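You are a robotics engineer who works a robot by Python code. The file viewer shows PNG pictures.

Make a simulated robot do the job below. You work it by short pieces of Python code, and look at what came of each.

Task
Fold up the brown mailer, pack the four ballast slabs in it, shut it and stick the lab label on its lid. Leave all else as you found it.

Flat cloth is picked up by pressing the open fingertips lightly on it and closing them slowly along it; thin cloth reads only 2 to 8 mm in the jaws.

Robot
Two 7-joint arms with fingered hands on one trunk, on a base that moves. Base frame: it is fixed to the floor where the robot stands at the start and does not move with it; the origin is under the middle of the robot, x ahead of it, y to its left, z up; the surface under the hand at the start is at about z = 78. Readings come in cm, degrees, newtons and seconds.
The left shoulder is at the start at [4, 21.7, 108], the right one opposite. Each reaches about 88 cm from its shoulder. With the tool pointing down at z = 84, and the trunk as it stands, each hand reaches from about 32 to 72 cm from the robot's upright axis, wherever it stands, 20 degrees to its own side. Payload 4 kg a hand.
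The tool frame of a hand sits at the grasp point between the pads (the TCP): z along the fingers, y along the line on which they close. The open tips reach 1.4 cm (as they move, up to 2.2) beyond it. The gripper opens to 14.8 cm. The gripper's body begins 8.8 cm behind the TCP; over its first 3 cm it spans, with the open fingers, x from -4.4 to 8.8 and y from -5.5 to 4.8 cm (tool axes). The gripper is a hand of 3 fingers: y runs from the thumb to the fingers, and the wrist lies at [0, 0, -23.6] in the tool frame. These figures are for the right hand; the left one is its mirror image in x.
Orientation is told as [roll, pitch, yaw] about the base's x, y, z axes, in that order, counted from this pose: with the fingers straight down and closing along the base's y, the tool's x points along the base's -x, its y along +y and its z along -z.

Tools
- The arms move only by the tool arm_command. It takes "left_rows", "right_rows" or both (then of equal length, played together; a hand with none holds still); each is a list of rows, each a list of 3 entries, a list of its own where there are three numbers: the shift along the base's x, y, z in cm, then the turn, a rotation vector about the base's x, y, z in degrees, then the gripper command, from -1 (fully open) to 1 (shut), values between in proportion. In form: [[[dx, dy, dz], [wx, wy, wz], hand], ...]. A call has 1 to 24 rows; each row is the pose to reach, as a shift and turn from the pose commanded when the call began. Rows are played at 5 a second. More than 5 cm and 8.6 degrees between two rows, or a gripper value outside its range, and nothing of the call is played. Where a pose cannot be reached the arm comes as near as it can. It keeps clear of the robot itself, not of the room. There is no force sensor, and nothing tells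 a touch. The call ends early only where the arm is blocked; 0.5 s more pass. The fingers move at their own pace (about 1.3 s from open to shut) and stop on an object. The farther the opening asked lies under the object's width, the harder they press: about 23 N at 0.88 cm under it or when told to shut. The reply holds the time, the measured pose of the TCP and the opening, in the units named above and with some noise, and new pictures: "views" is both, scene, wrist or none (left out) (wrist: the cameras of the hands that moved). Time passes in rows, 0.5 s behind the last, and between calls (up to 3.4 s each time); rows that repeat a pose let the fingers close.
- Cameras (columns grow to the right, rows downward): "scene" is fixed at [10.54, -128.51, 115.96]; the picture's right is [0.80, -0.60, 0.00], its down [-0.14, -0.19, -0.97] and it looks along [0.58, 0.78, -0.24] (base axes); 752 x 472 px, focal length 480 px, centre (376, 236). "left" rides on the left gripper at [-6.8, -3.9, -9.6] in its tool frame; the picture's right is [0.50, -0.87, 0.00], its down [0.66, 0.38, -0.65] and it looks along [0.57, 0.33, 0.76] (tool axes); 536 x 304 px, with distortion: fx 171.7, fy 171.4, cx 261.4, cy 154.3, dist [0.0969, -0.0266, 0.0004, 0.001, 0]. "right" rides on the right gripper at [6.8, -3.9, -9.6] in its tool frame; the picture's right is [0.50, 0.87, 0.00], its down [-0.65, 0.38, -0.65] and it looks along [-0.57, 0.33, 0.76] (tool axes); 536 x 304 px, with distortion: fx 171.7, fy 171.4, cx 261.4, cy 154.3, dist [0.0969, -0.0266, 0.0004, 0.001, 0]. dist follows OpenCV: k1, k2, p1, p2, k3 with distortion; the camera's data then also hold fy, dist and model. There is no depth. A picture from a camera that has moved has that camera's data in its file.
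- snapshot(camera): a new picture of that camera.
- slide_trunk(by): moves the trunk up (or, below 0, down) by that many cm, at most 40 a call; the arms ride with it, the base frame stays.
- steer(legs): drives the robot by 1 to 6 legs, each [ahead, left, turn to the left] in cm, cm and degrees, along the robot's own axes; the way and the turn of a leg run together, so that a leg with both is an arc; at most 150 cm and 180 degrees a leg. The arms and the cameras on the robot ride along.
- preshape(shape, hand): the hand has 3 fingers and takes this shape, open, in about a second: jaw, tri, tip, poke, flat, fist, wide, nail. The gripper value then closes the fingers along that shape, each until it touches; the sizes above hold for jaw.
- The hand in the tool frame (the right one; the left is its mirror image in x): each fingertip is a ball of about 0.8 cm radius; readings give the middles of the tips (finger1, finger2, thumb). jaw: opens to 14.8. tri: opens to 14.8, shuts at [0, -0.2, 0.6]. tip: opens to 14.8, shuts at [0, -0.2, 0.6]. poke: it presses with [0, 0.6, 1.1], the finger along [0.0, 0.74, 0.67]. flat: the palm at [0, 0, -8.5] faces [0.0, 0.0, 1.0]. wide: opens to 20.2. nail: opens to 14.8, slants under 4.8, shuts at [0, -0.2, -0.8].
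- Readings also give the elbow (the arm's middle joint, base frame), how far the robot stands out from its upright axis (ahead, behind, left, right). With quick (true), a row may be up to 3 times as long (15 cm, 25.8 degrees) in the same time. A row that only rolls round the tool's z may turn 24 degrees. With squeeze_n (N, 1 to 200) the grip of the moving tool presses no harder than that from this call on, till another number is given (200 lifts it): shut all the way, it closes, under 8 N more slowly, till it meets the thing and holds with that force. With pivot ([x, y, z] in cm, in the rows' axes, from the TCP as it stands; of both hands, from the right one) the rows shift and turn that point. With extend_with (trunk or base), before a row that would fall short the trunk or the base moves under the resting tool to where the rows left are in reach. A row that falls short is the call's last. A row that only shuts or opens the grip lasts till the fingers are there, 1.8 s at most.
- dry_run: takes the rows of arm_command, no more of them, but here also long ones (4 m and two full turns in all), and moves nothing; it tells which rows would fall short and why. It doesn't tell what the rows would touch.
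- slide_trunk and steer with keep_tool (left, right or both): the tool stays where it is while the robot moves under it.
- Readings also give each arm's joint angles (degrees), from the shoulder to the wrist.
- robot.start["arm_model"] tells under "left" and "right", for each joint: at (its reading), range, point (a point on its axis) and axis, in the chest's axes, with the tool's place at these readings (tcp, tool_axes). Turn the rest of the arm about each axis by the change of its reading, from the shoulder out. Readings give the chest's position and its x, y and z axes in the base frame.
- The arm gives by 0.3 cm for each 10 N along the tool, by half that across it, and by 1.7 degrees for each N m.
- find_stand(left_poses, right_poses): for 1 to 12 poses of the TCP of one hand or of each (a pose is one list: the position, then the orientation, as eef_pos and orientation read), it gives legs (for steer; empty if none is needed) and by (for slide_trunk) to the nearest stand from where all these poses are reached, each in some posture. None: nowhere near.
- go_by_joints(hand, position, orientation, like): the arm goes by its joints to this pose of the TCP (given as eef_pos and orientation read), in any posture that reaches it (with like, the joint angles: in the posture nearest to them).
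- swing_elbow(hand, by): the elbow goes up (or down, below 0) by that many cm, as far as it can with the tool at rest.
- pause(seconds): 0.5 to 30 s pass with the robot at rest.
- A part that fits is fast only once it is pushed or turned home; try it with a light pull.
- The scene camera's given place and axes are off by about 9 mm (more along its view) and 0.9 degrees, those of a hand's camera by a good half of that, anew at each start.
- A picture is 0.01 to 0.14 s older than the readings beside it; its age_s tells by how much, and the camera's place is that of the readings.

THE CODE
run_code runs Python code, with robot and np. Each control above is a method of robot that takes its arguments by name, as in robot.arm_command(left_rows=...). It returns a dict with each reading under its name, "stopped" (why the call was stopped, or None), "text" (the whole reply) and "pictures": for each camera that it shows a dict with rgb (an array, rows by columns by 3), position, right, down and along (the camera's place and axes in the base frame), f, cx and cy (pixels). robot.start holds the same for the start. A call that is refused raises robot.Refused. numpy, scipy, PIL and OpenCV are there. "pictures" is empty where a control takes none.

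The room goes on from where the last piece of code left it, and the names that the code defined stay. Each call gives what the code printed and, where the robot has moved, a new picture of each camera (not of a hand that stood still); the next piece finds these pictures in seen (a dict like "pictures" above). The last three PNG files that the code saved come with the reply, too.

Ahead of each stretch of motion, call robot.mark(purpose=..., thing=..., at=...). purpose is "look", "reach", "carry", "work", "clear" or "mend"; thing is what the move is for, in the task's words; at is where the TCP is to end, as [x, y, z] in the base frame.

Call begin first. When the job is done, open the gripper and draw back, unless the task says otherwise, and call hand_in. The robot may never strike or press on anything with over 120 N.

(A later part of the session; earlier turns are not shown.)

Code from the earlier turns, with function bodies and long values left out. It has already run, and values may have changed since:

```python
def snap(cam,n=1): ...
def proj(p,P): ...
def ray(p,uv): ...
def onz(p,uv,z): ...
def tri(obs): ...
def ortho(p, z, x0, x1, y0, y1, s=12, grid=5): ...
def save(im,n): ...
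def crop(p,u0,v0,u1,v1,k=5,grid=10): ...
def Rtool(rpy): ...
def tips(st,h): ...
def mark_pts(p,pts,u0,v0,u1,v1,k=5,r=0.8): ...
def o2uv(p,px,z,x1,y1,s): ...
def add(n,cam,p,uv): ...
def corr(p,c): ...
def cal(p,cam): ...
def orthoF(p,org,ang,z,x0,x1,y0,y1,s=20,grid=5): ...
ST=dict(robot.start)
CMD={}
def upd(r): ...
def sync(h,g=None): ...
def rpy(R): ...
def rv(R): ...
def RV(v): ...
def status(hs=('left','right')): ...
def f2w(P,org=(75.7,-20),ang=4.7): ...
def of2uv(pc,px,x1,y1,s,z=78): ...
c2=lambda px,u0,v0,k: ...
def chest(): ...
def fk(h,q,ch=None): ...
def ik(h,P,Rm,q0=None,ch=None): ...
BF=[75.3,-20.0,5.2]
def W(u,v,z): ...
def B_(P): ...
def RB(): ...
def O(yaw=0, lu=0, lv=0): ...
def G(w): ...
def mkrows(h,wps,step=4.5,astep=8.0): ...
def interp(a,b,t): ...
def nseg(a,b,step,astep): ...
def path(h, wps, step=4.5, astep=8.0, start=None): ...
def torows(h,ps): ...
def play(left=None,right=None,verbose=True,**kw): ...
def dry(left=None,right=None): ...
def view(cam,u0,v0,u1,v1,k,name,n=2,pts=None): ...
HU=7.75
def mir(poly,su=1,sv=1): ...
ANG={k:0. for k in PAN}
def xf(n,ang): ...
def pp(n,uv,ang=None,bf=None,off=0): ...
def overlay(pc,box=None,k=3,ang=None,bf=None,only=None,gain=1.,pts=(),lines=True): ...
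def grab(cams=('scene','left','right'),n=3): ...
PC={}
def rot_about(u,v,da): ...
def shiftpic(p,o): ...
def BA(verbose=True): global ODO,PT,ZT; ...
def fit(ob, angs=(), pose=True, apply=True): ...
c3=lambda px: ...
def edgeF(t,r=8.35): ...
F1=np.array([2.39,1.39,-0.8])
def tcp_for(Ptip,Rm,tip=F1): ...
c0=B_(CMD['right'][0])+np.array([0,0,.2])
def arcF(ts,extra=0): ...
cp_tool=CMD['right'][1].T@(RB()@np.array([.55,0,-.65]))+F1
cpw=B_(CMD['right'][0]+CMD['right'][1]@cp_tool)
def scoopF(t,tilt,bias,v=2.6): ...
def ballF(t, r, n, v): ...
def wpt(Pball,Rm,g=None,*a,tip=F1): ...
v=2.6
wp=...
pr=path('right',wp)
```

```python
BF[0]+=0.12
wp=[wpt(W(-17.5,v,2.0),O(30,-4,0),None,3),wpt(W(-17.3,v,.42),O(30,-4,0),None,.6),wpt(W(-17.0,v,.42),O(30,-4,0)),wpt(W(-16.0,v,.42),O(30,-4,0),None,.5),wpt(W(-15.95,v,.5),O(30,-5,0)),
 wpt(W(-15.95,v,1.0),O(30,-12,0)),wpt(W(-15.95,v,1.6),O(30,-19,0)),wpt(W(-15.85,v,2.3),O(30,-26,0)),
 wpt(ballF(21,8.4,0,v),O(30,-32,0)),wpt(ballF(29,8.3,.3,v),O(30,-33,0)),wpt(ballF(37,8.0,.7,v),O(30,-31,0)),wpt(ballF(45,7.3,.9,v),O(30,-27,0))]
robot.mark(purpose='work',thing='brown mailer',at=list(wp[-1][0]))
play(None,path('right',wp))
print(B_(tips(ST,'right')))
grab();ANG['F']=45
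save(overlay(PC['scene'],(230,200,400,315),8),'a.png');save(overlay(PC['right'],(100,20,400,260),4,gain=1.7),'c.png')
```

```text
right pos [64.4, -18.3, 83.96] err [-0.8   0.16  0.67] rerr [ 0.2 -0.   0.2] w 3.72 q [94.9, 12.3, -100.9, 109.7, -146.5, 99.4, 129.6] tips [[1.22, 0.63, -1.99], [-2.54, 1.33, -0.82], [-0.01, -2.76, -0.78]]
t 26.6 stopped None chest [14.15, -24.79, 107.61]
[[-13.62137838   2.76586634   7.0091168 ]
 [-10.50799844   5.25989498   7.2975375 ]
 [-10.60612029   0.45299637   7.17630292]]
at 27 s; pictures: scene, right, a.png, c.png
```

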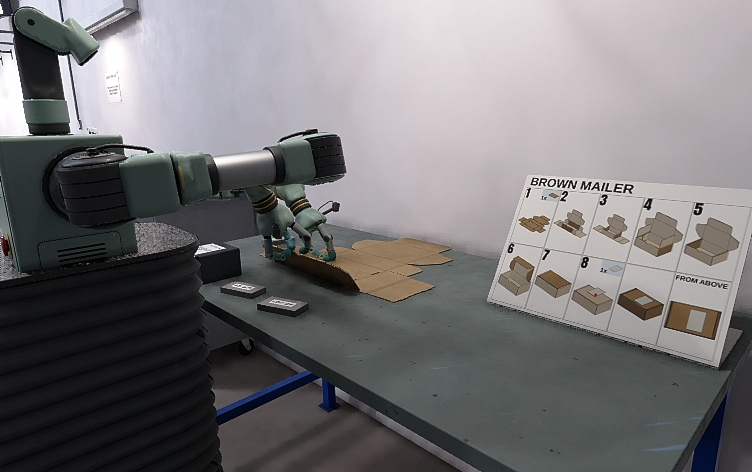

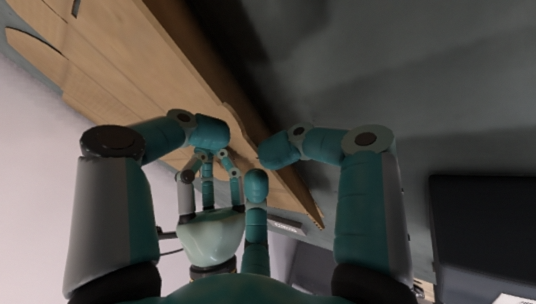

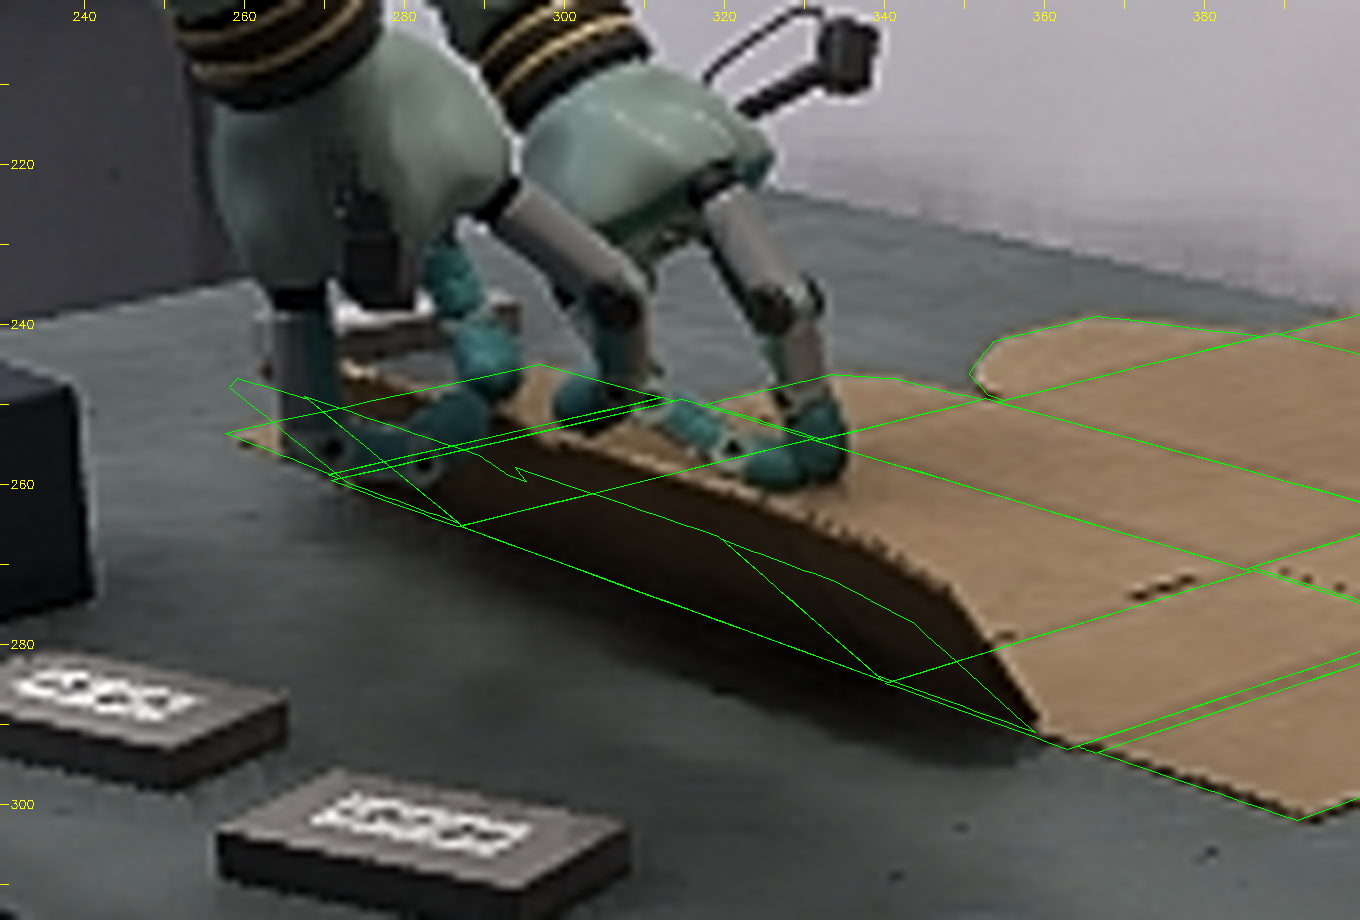

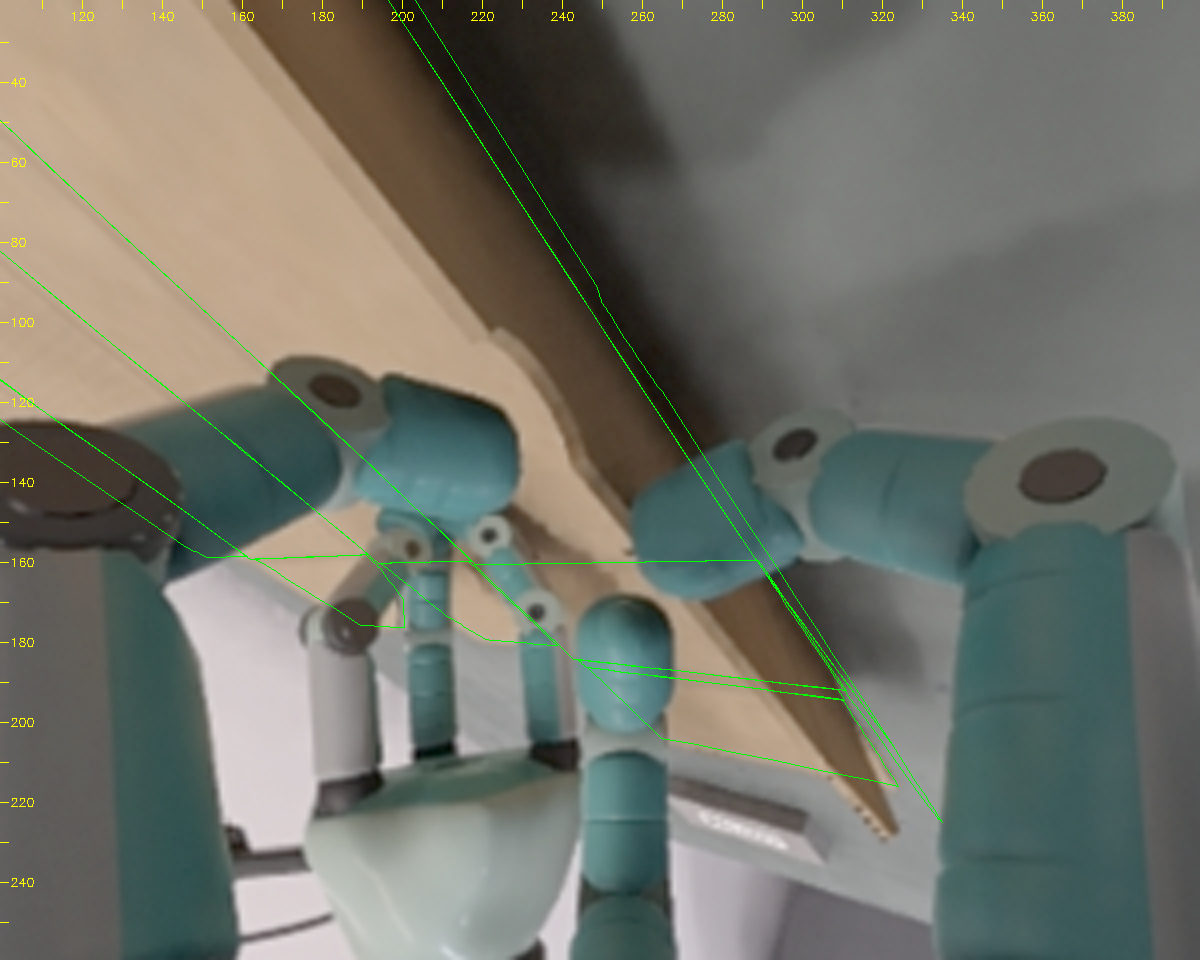

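```python
NOOK=F1+O(30,0,0).T@(RB()@np.array([.64,0,-.70]))
def nookF(t,tilt,bias,v): return wpt(W(*(edgeF(t,8.35-bias)+[0,v,0])),O(30,tilt,0),tip=NOOK)
wp=[nookF(54,-27,1.2,2.6),nookF(58,-25,.55,2.6),nookF(66,-20,.45,2.6),nookF(74,-14,.45,2.6),nookF(82,-8,.4,2.6),nookF(90,-4,.4,2.6)]
robot.mark(purpose='work',thing='brown mailer',at=list(wp[-1][0]))
play(None,path('right',wp))
print(B_(tips(ST,'right')))
grab();ANG['F']=90
save(overlay(PC['scene'],(230,200,400,315),8),'a.png');save(overlay(PC['right'],(100,20,400,260),4,gain=1.7),'c.png');save(overlay(PC['left']),'b.png')
```

```text
right pos [70.02, -17.51, 86.27] err [-0.24  0.35  0.05] rerr [ 0.1 -0.1  0.1] w 3.78 q [96.2, 6.6, -96.0, 73.4, -118.4, 102.4, 93.9] tips [[2.05, 1.29, -0.9], [-2.54, 1.33, -0.82], [-0.01, -2.76, -0.78]]
t 28.5 stopped None chest [14.5, -24.76, 107.58]
[[-8.30040595  3.0512541   8.8940248 ]
 [-4.35267152  5.38548519  9.10104656]
 [-4.4895719   0.57833545  9.04474708]]
at 29 s; pictures: scene, right, a.png, c.png, b.png
```

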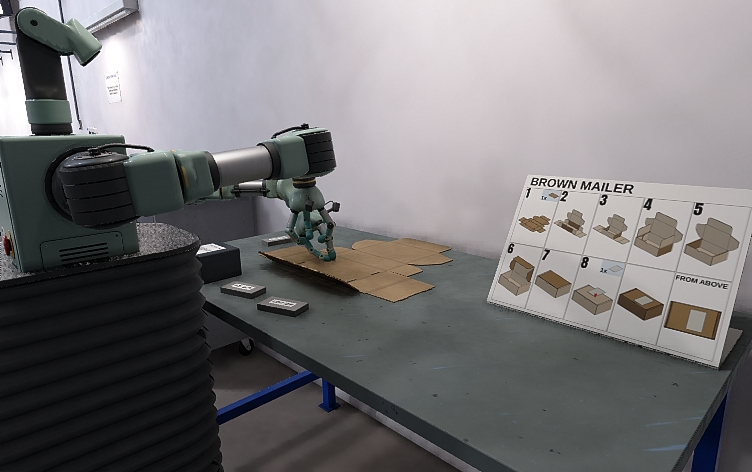

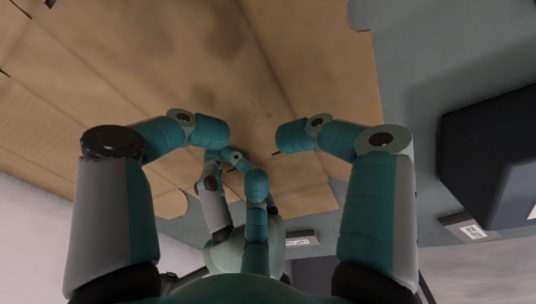

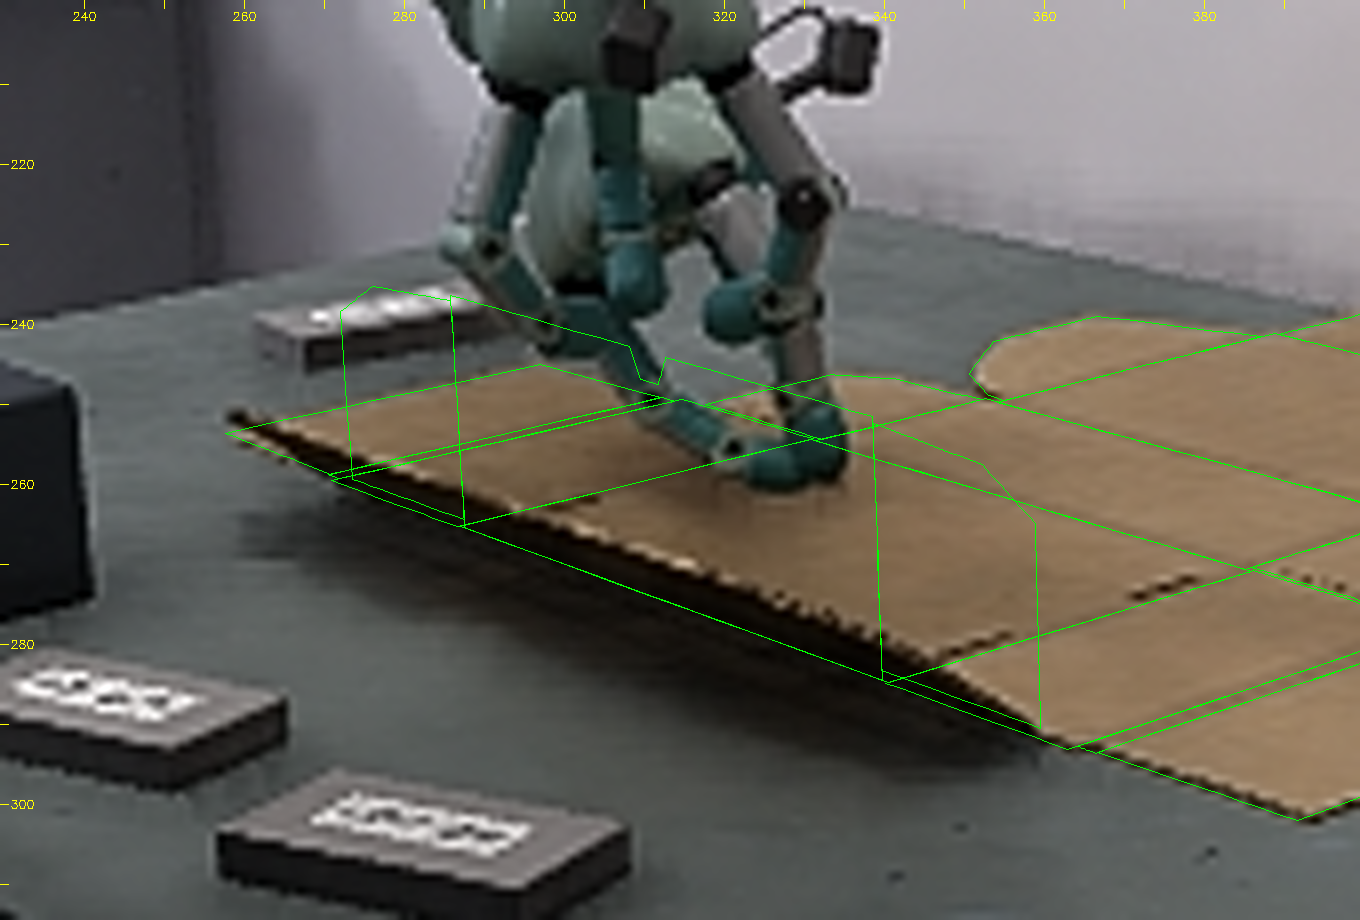

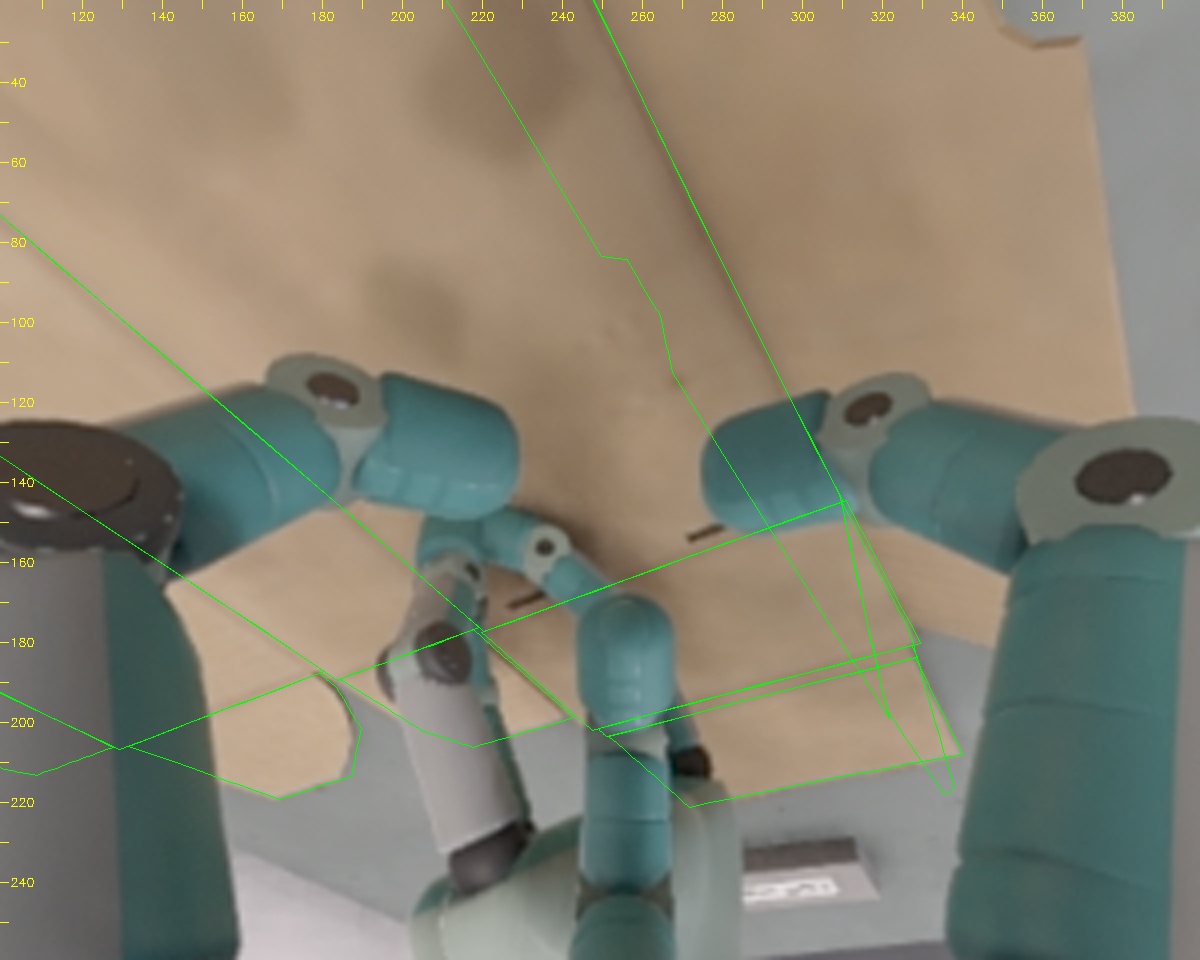

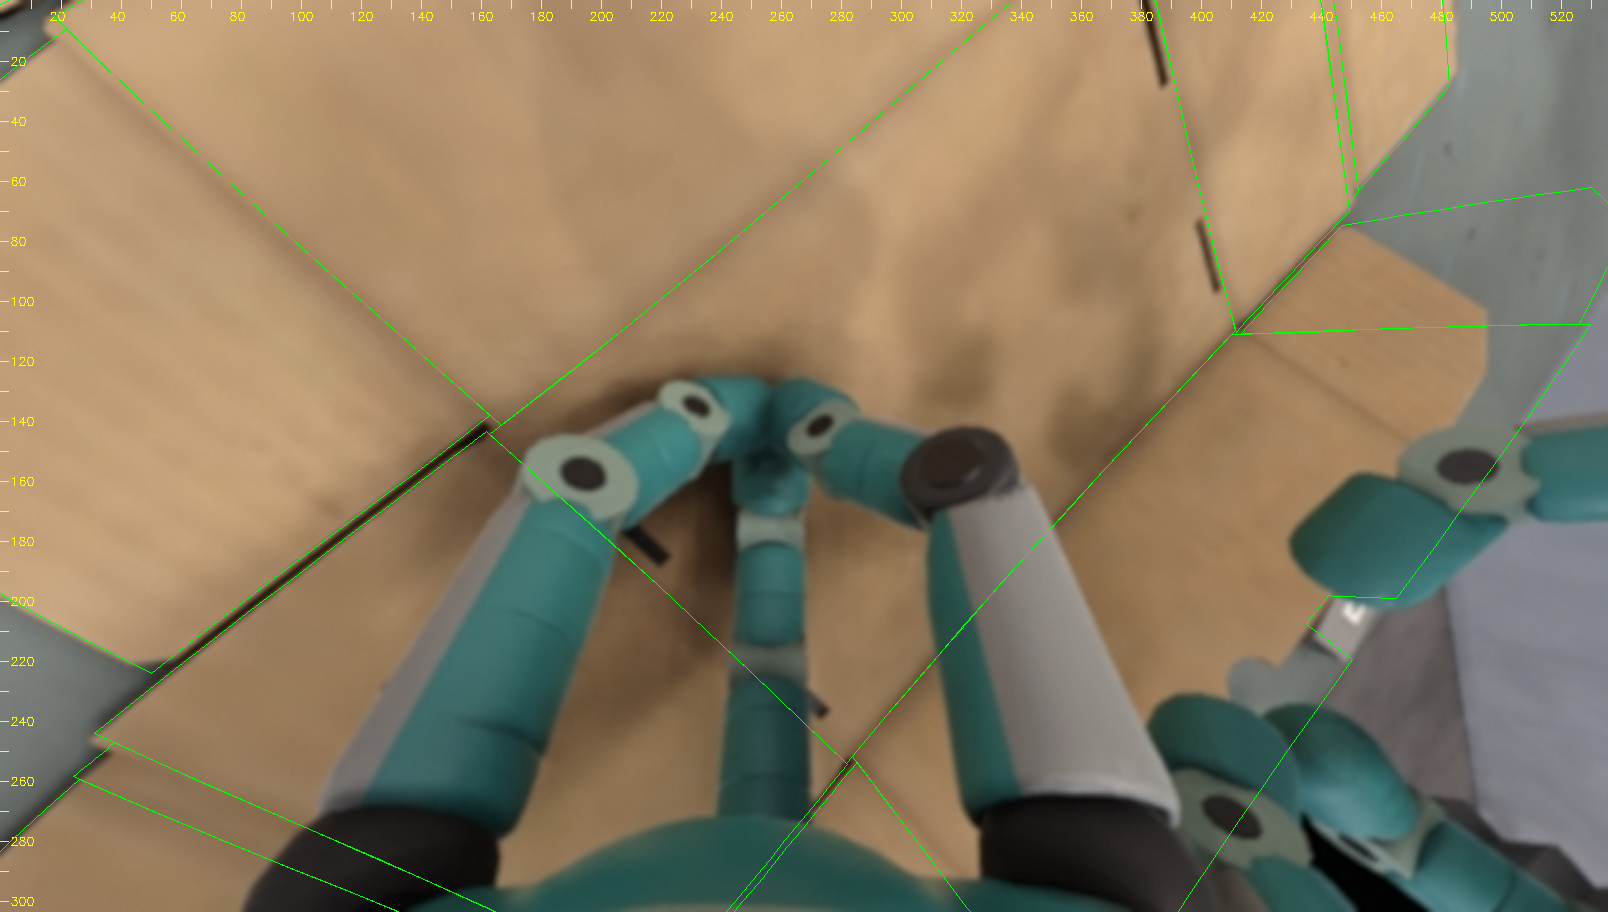

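```python
fit([('eFR',(-14.3,-18.9),'left',c3((1486,308))),('F',(-16.1,1),'right',c2((1082,37),100,20,4))],['F'],pose=False)
g=G(4.6);F1=np.array([2.66,1.54,-0.8]);v=-4
wp=[wpt(W(-13,0,9.5),O(30,-18,0),g),wpt(W(-17.0,v,7),O(30,-30,0)),wpt(W(-17.0,v,3.2),O(30,-30,0),None,2),wpt(ballF(35,6.7,.92,v),O(30,-30,0),None,1.7)]
for t,ti in [(45,-27),(56,-22),(67,-16),(78,-10),(89,-5),(100,0),(110,3),(120,5),(120,5),(105,3),(90,0),(72,-3)]: wp.append(wpt(ballF(t,6.7,.92,v),O(30,ti,0)))
pr=path('right',wp);print(len(pr))
robot.mark(purpose='work',thing='brown mailer',at=list(wp[-1][0]))
play(None,pr)
print(B_(tips(ST,'right')))
grab();ANG['F']=85
save(overlay(PC['scene'],(230,200,400,315),8),'a.png');save(overlay(PC['right'],gain=1.7),'c.png');save(overlay(PC['left']),'b.png')
```

```text
[ 76.15 -19.77   6.77] {'F': np.float64(37.8)} [3.2 3.7]
20
right pos [68.77, -24.42, 83.54] err [-0.02  0.26 -0.11] rerr [ 0.2 -0.2 -0. ] w 4.65 q [95.1, 17.5, -99.0, 86.2, -117.5, 97.7, 97.8] tips [[2.42, 1.47, -0.97], [-2.61, 1.62, -0.69], [-0.03, -3.21, -0.89]]
t 33.1 stopped None chest [14.52, -24.76, 107.73]
[[-10.75874331  -3.69040637   6.24756006]
 [ -6.46849911  -1.04564463   6.21857544]
 [ -6.29980589  -6.51909458   6.41399382]]
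at 33 s; pictures: scene, right, a.png, c.png, b.png
```

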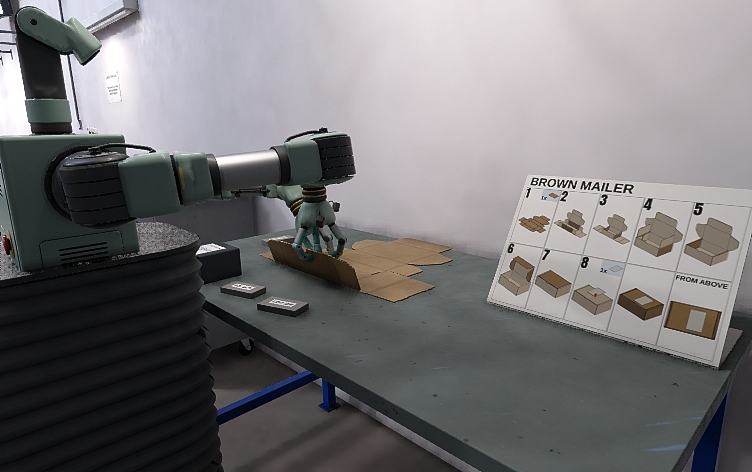

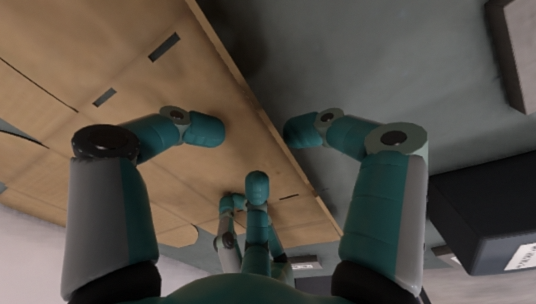

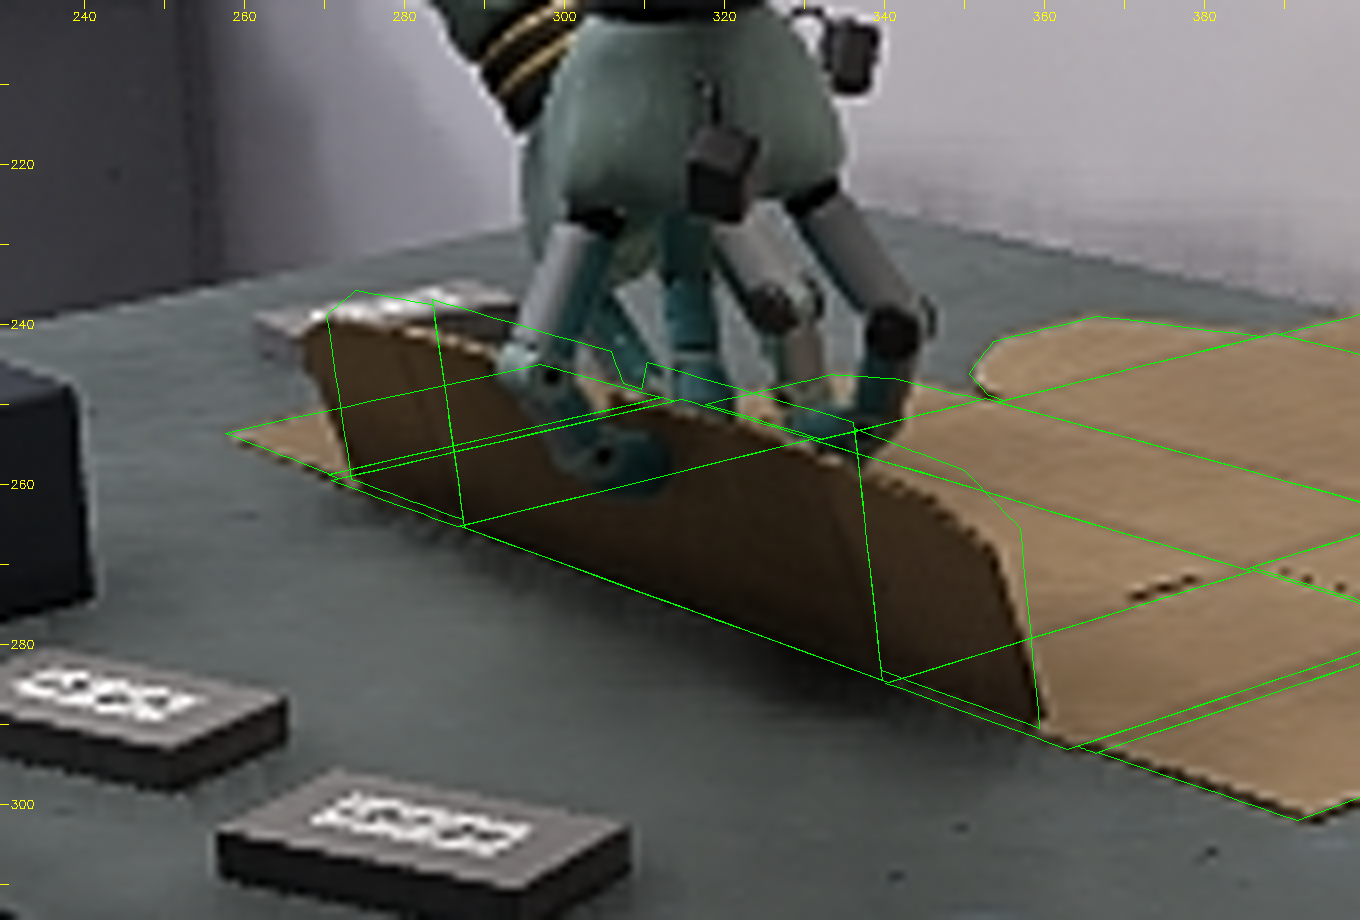

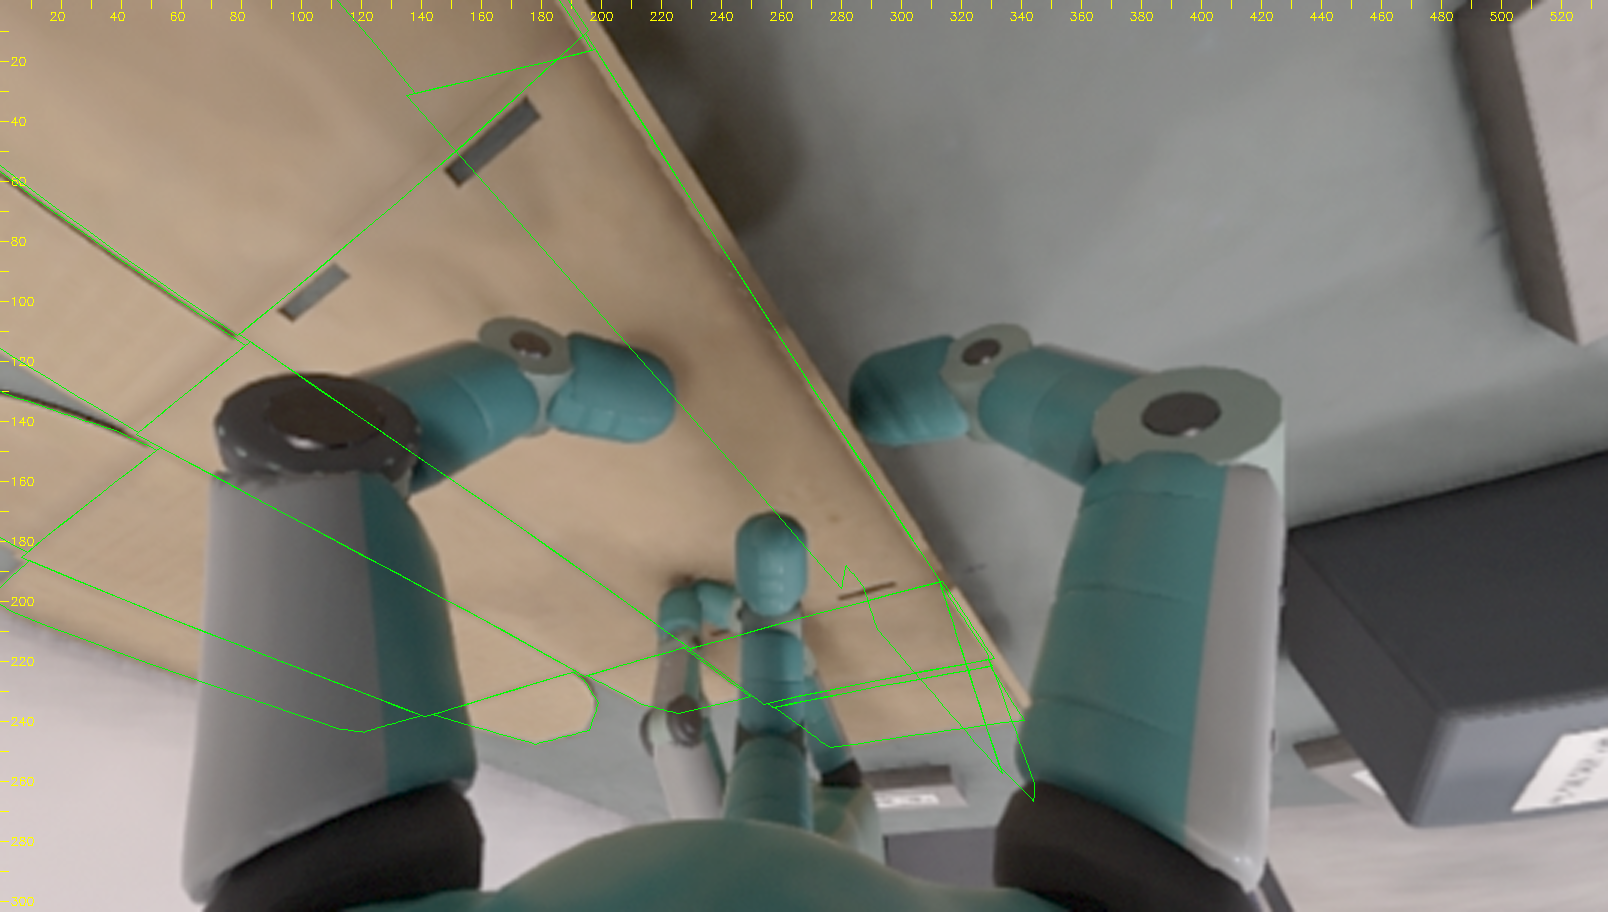

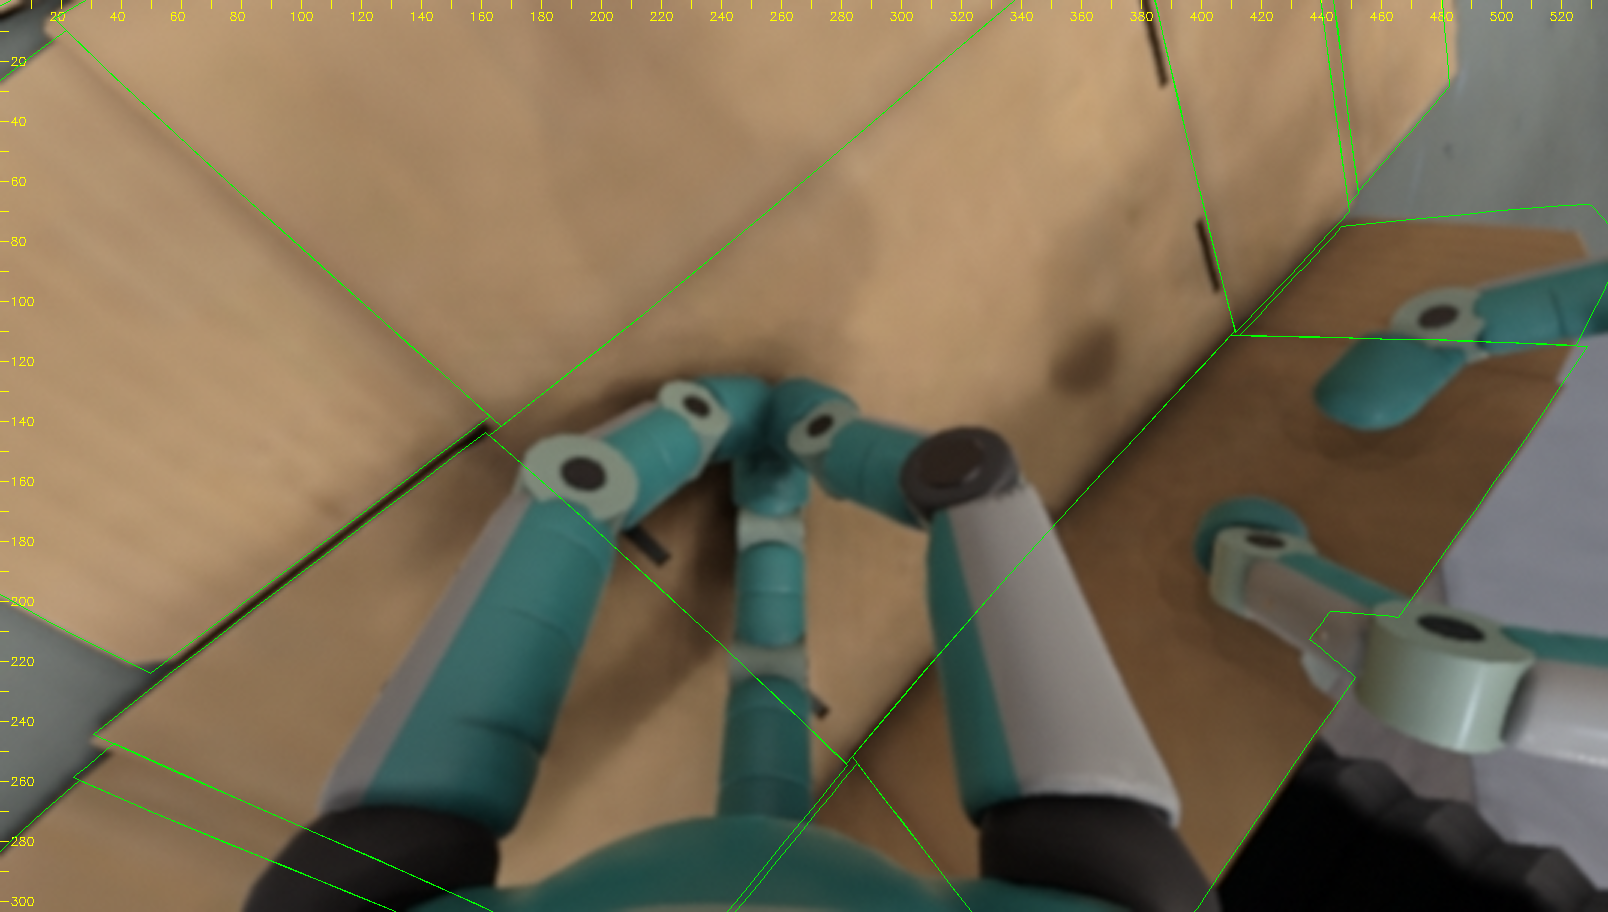

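```python
fit([('eFR',(-14.3,-18.9),'left',c3((1576,233))),('F',(-16.1,11.55),'right',c3((957,590))),('eFR',(-14.3,-18.9),'scene',c2((993,545),230,200,8)),('eFL',(-14.3,18.9),'scene',c2((301,338),230,200,8))],['F'],pose=False)
save(overlay(PC['scene'],(230,200,400,315),8),'a.png');save(overlay(PC['right'],(150,0,400,260),5,gain=1.7),'c.png')
```

```text
[ 76.15 -19.77   6.77] {'F': np.float64(76.0)} [ 1.8 63.2  0.6  1.8]
at 33 s; pictures: a.png, c.png
```

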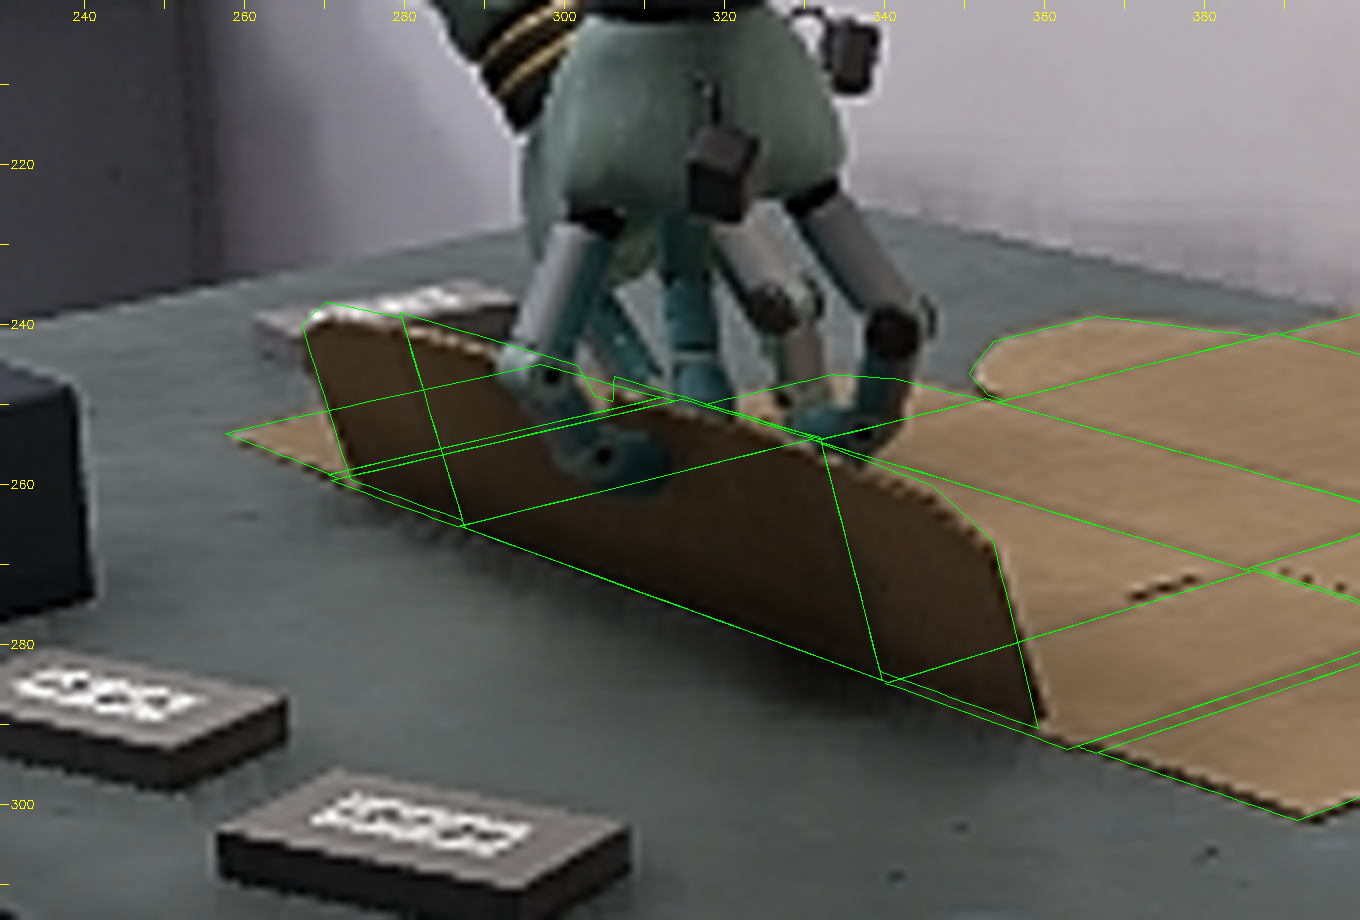

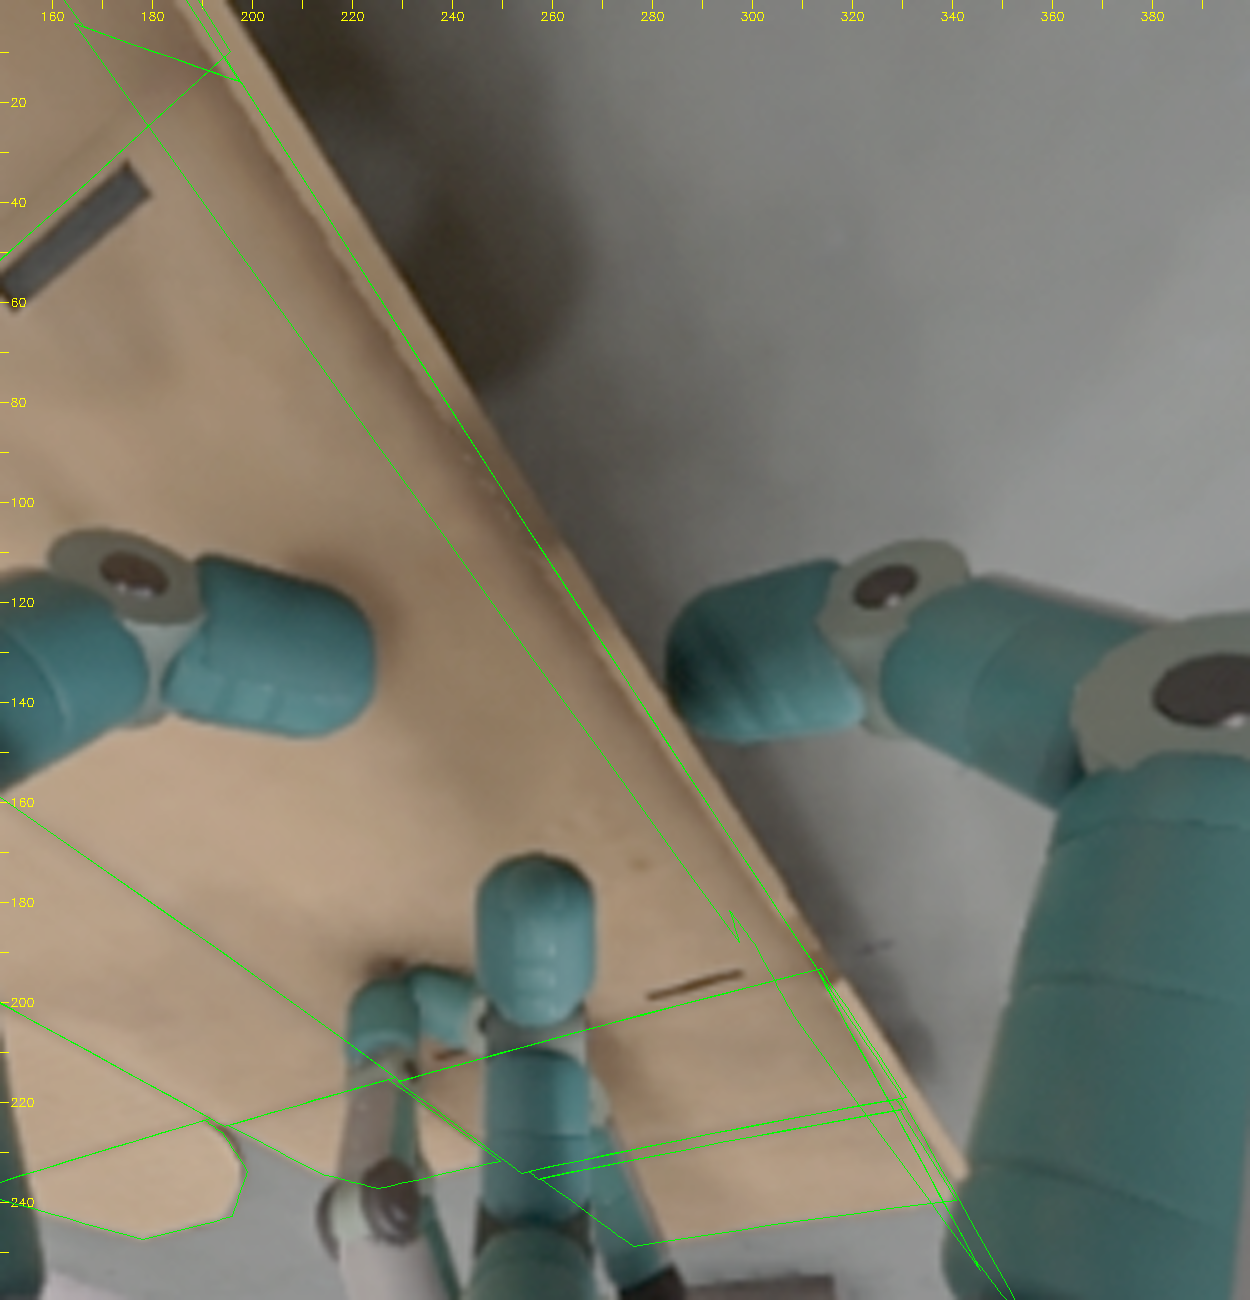

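```python
robot.mark(purpose='look',thing='brown mailer',at=list(wpt(ballF(56,6.7,.92,v),O(30,-8,0))[0]))
play(None,path('right',[wpt(ballF(56,6.7,.92,v),O(30,-8,0))]))
print(B_(tips(ST,'right')))
grab();ANG['F']=68
save(overlay(PC['scene'],(230,200,400,315),8),'a.png');save(overlay(PC['right'],(150,0,400,260),5,gain=1.7),'c.png');save(overlay(PC['left']),'b.png')
```

```text
right pos [67.03, -24.47, 82.77] err [-0.25  0.39 -0.08] rerr [ 0.2 -0.1  0.1] w 4.68 q [94.6, 19.8, -99.2, 95.8, -123.2, 95.4, 107.1] tips [[2.68, 1.51, -0.81], [-2.61, 1.62, -0.69], [-0.03, -3.21, -0.89]]
t 34.0 stopped None chest [14.5, -24.78, 107.73]
[[-12.7704175   -3.63519186   5.03876001]
 [ -8.27722042  -0.88866796   5.56638343]
 [ -8.11676742  -6.36201107   5.7714932 ]]
at 34 s; pictures: scene, right, a.png, c.png, b.png
```

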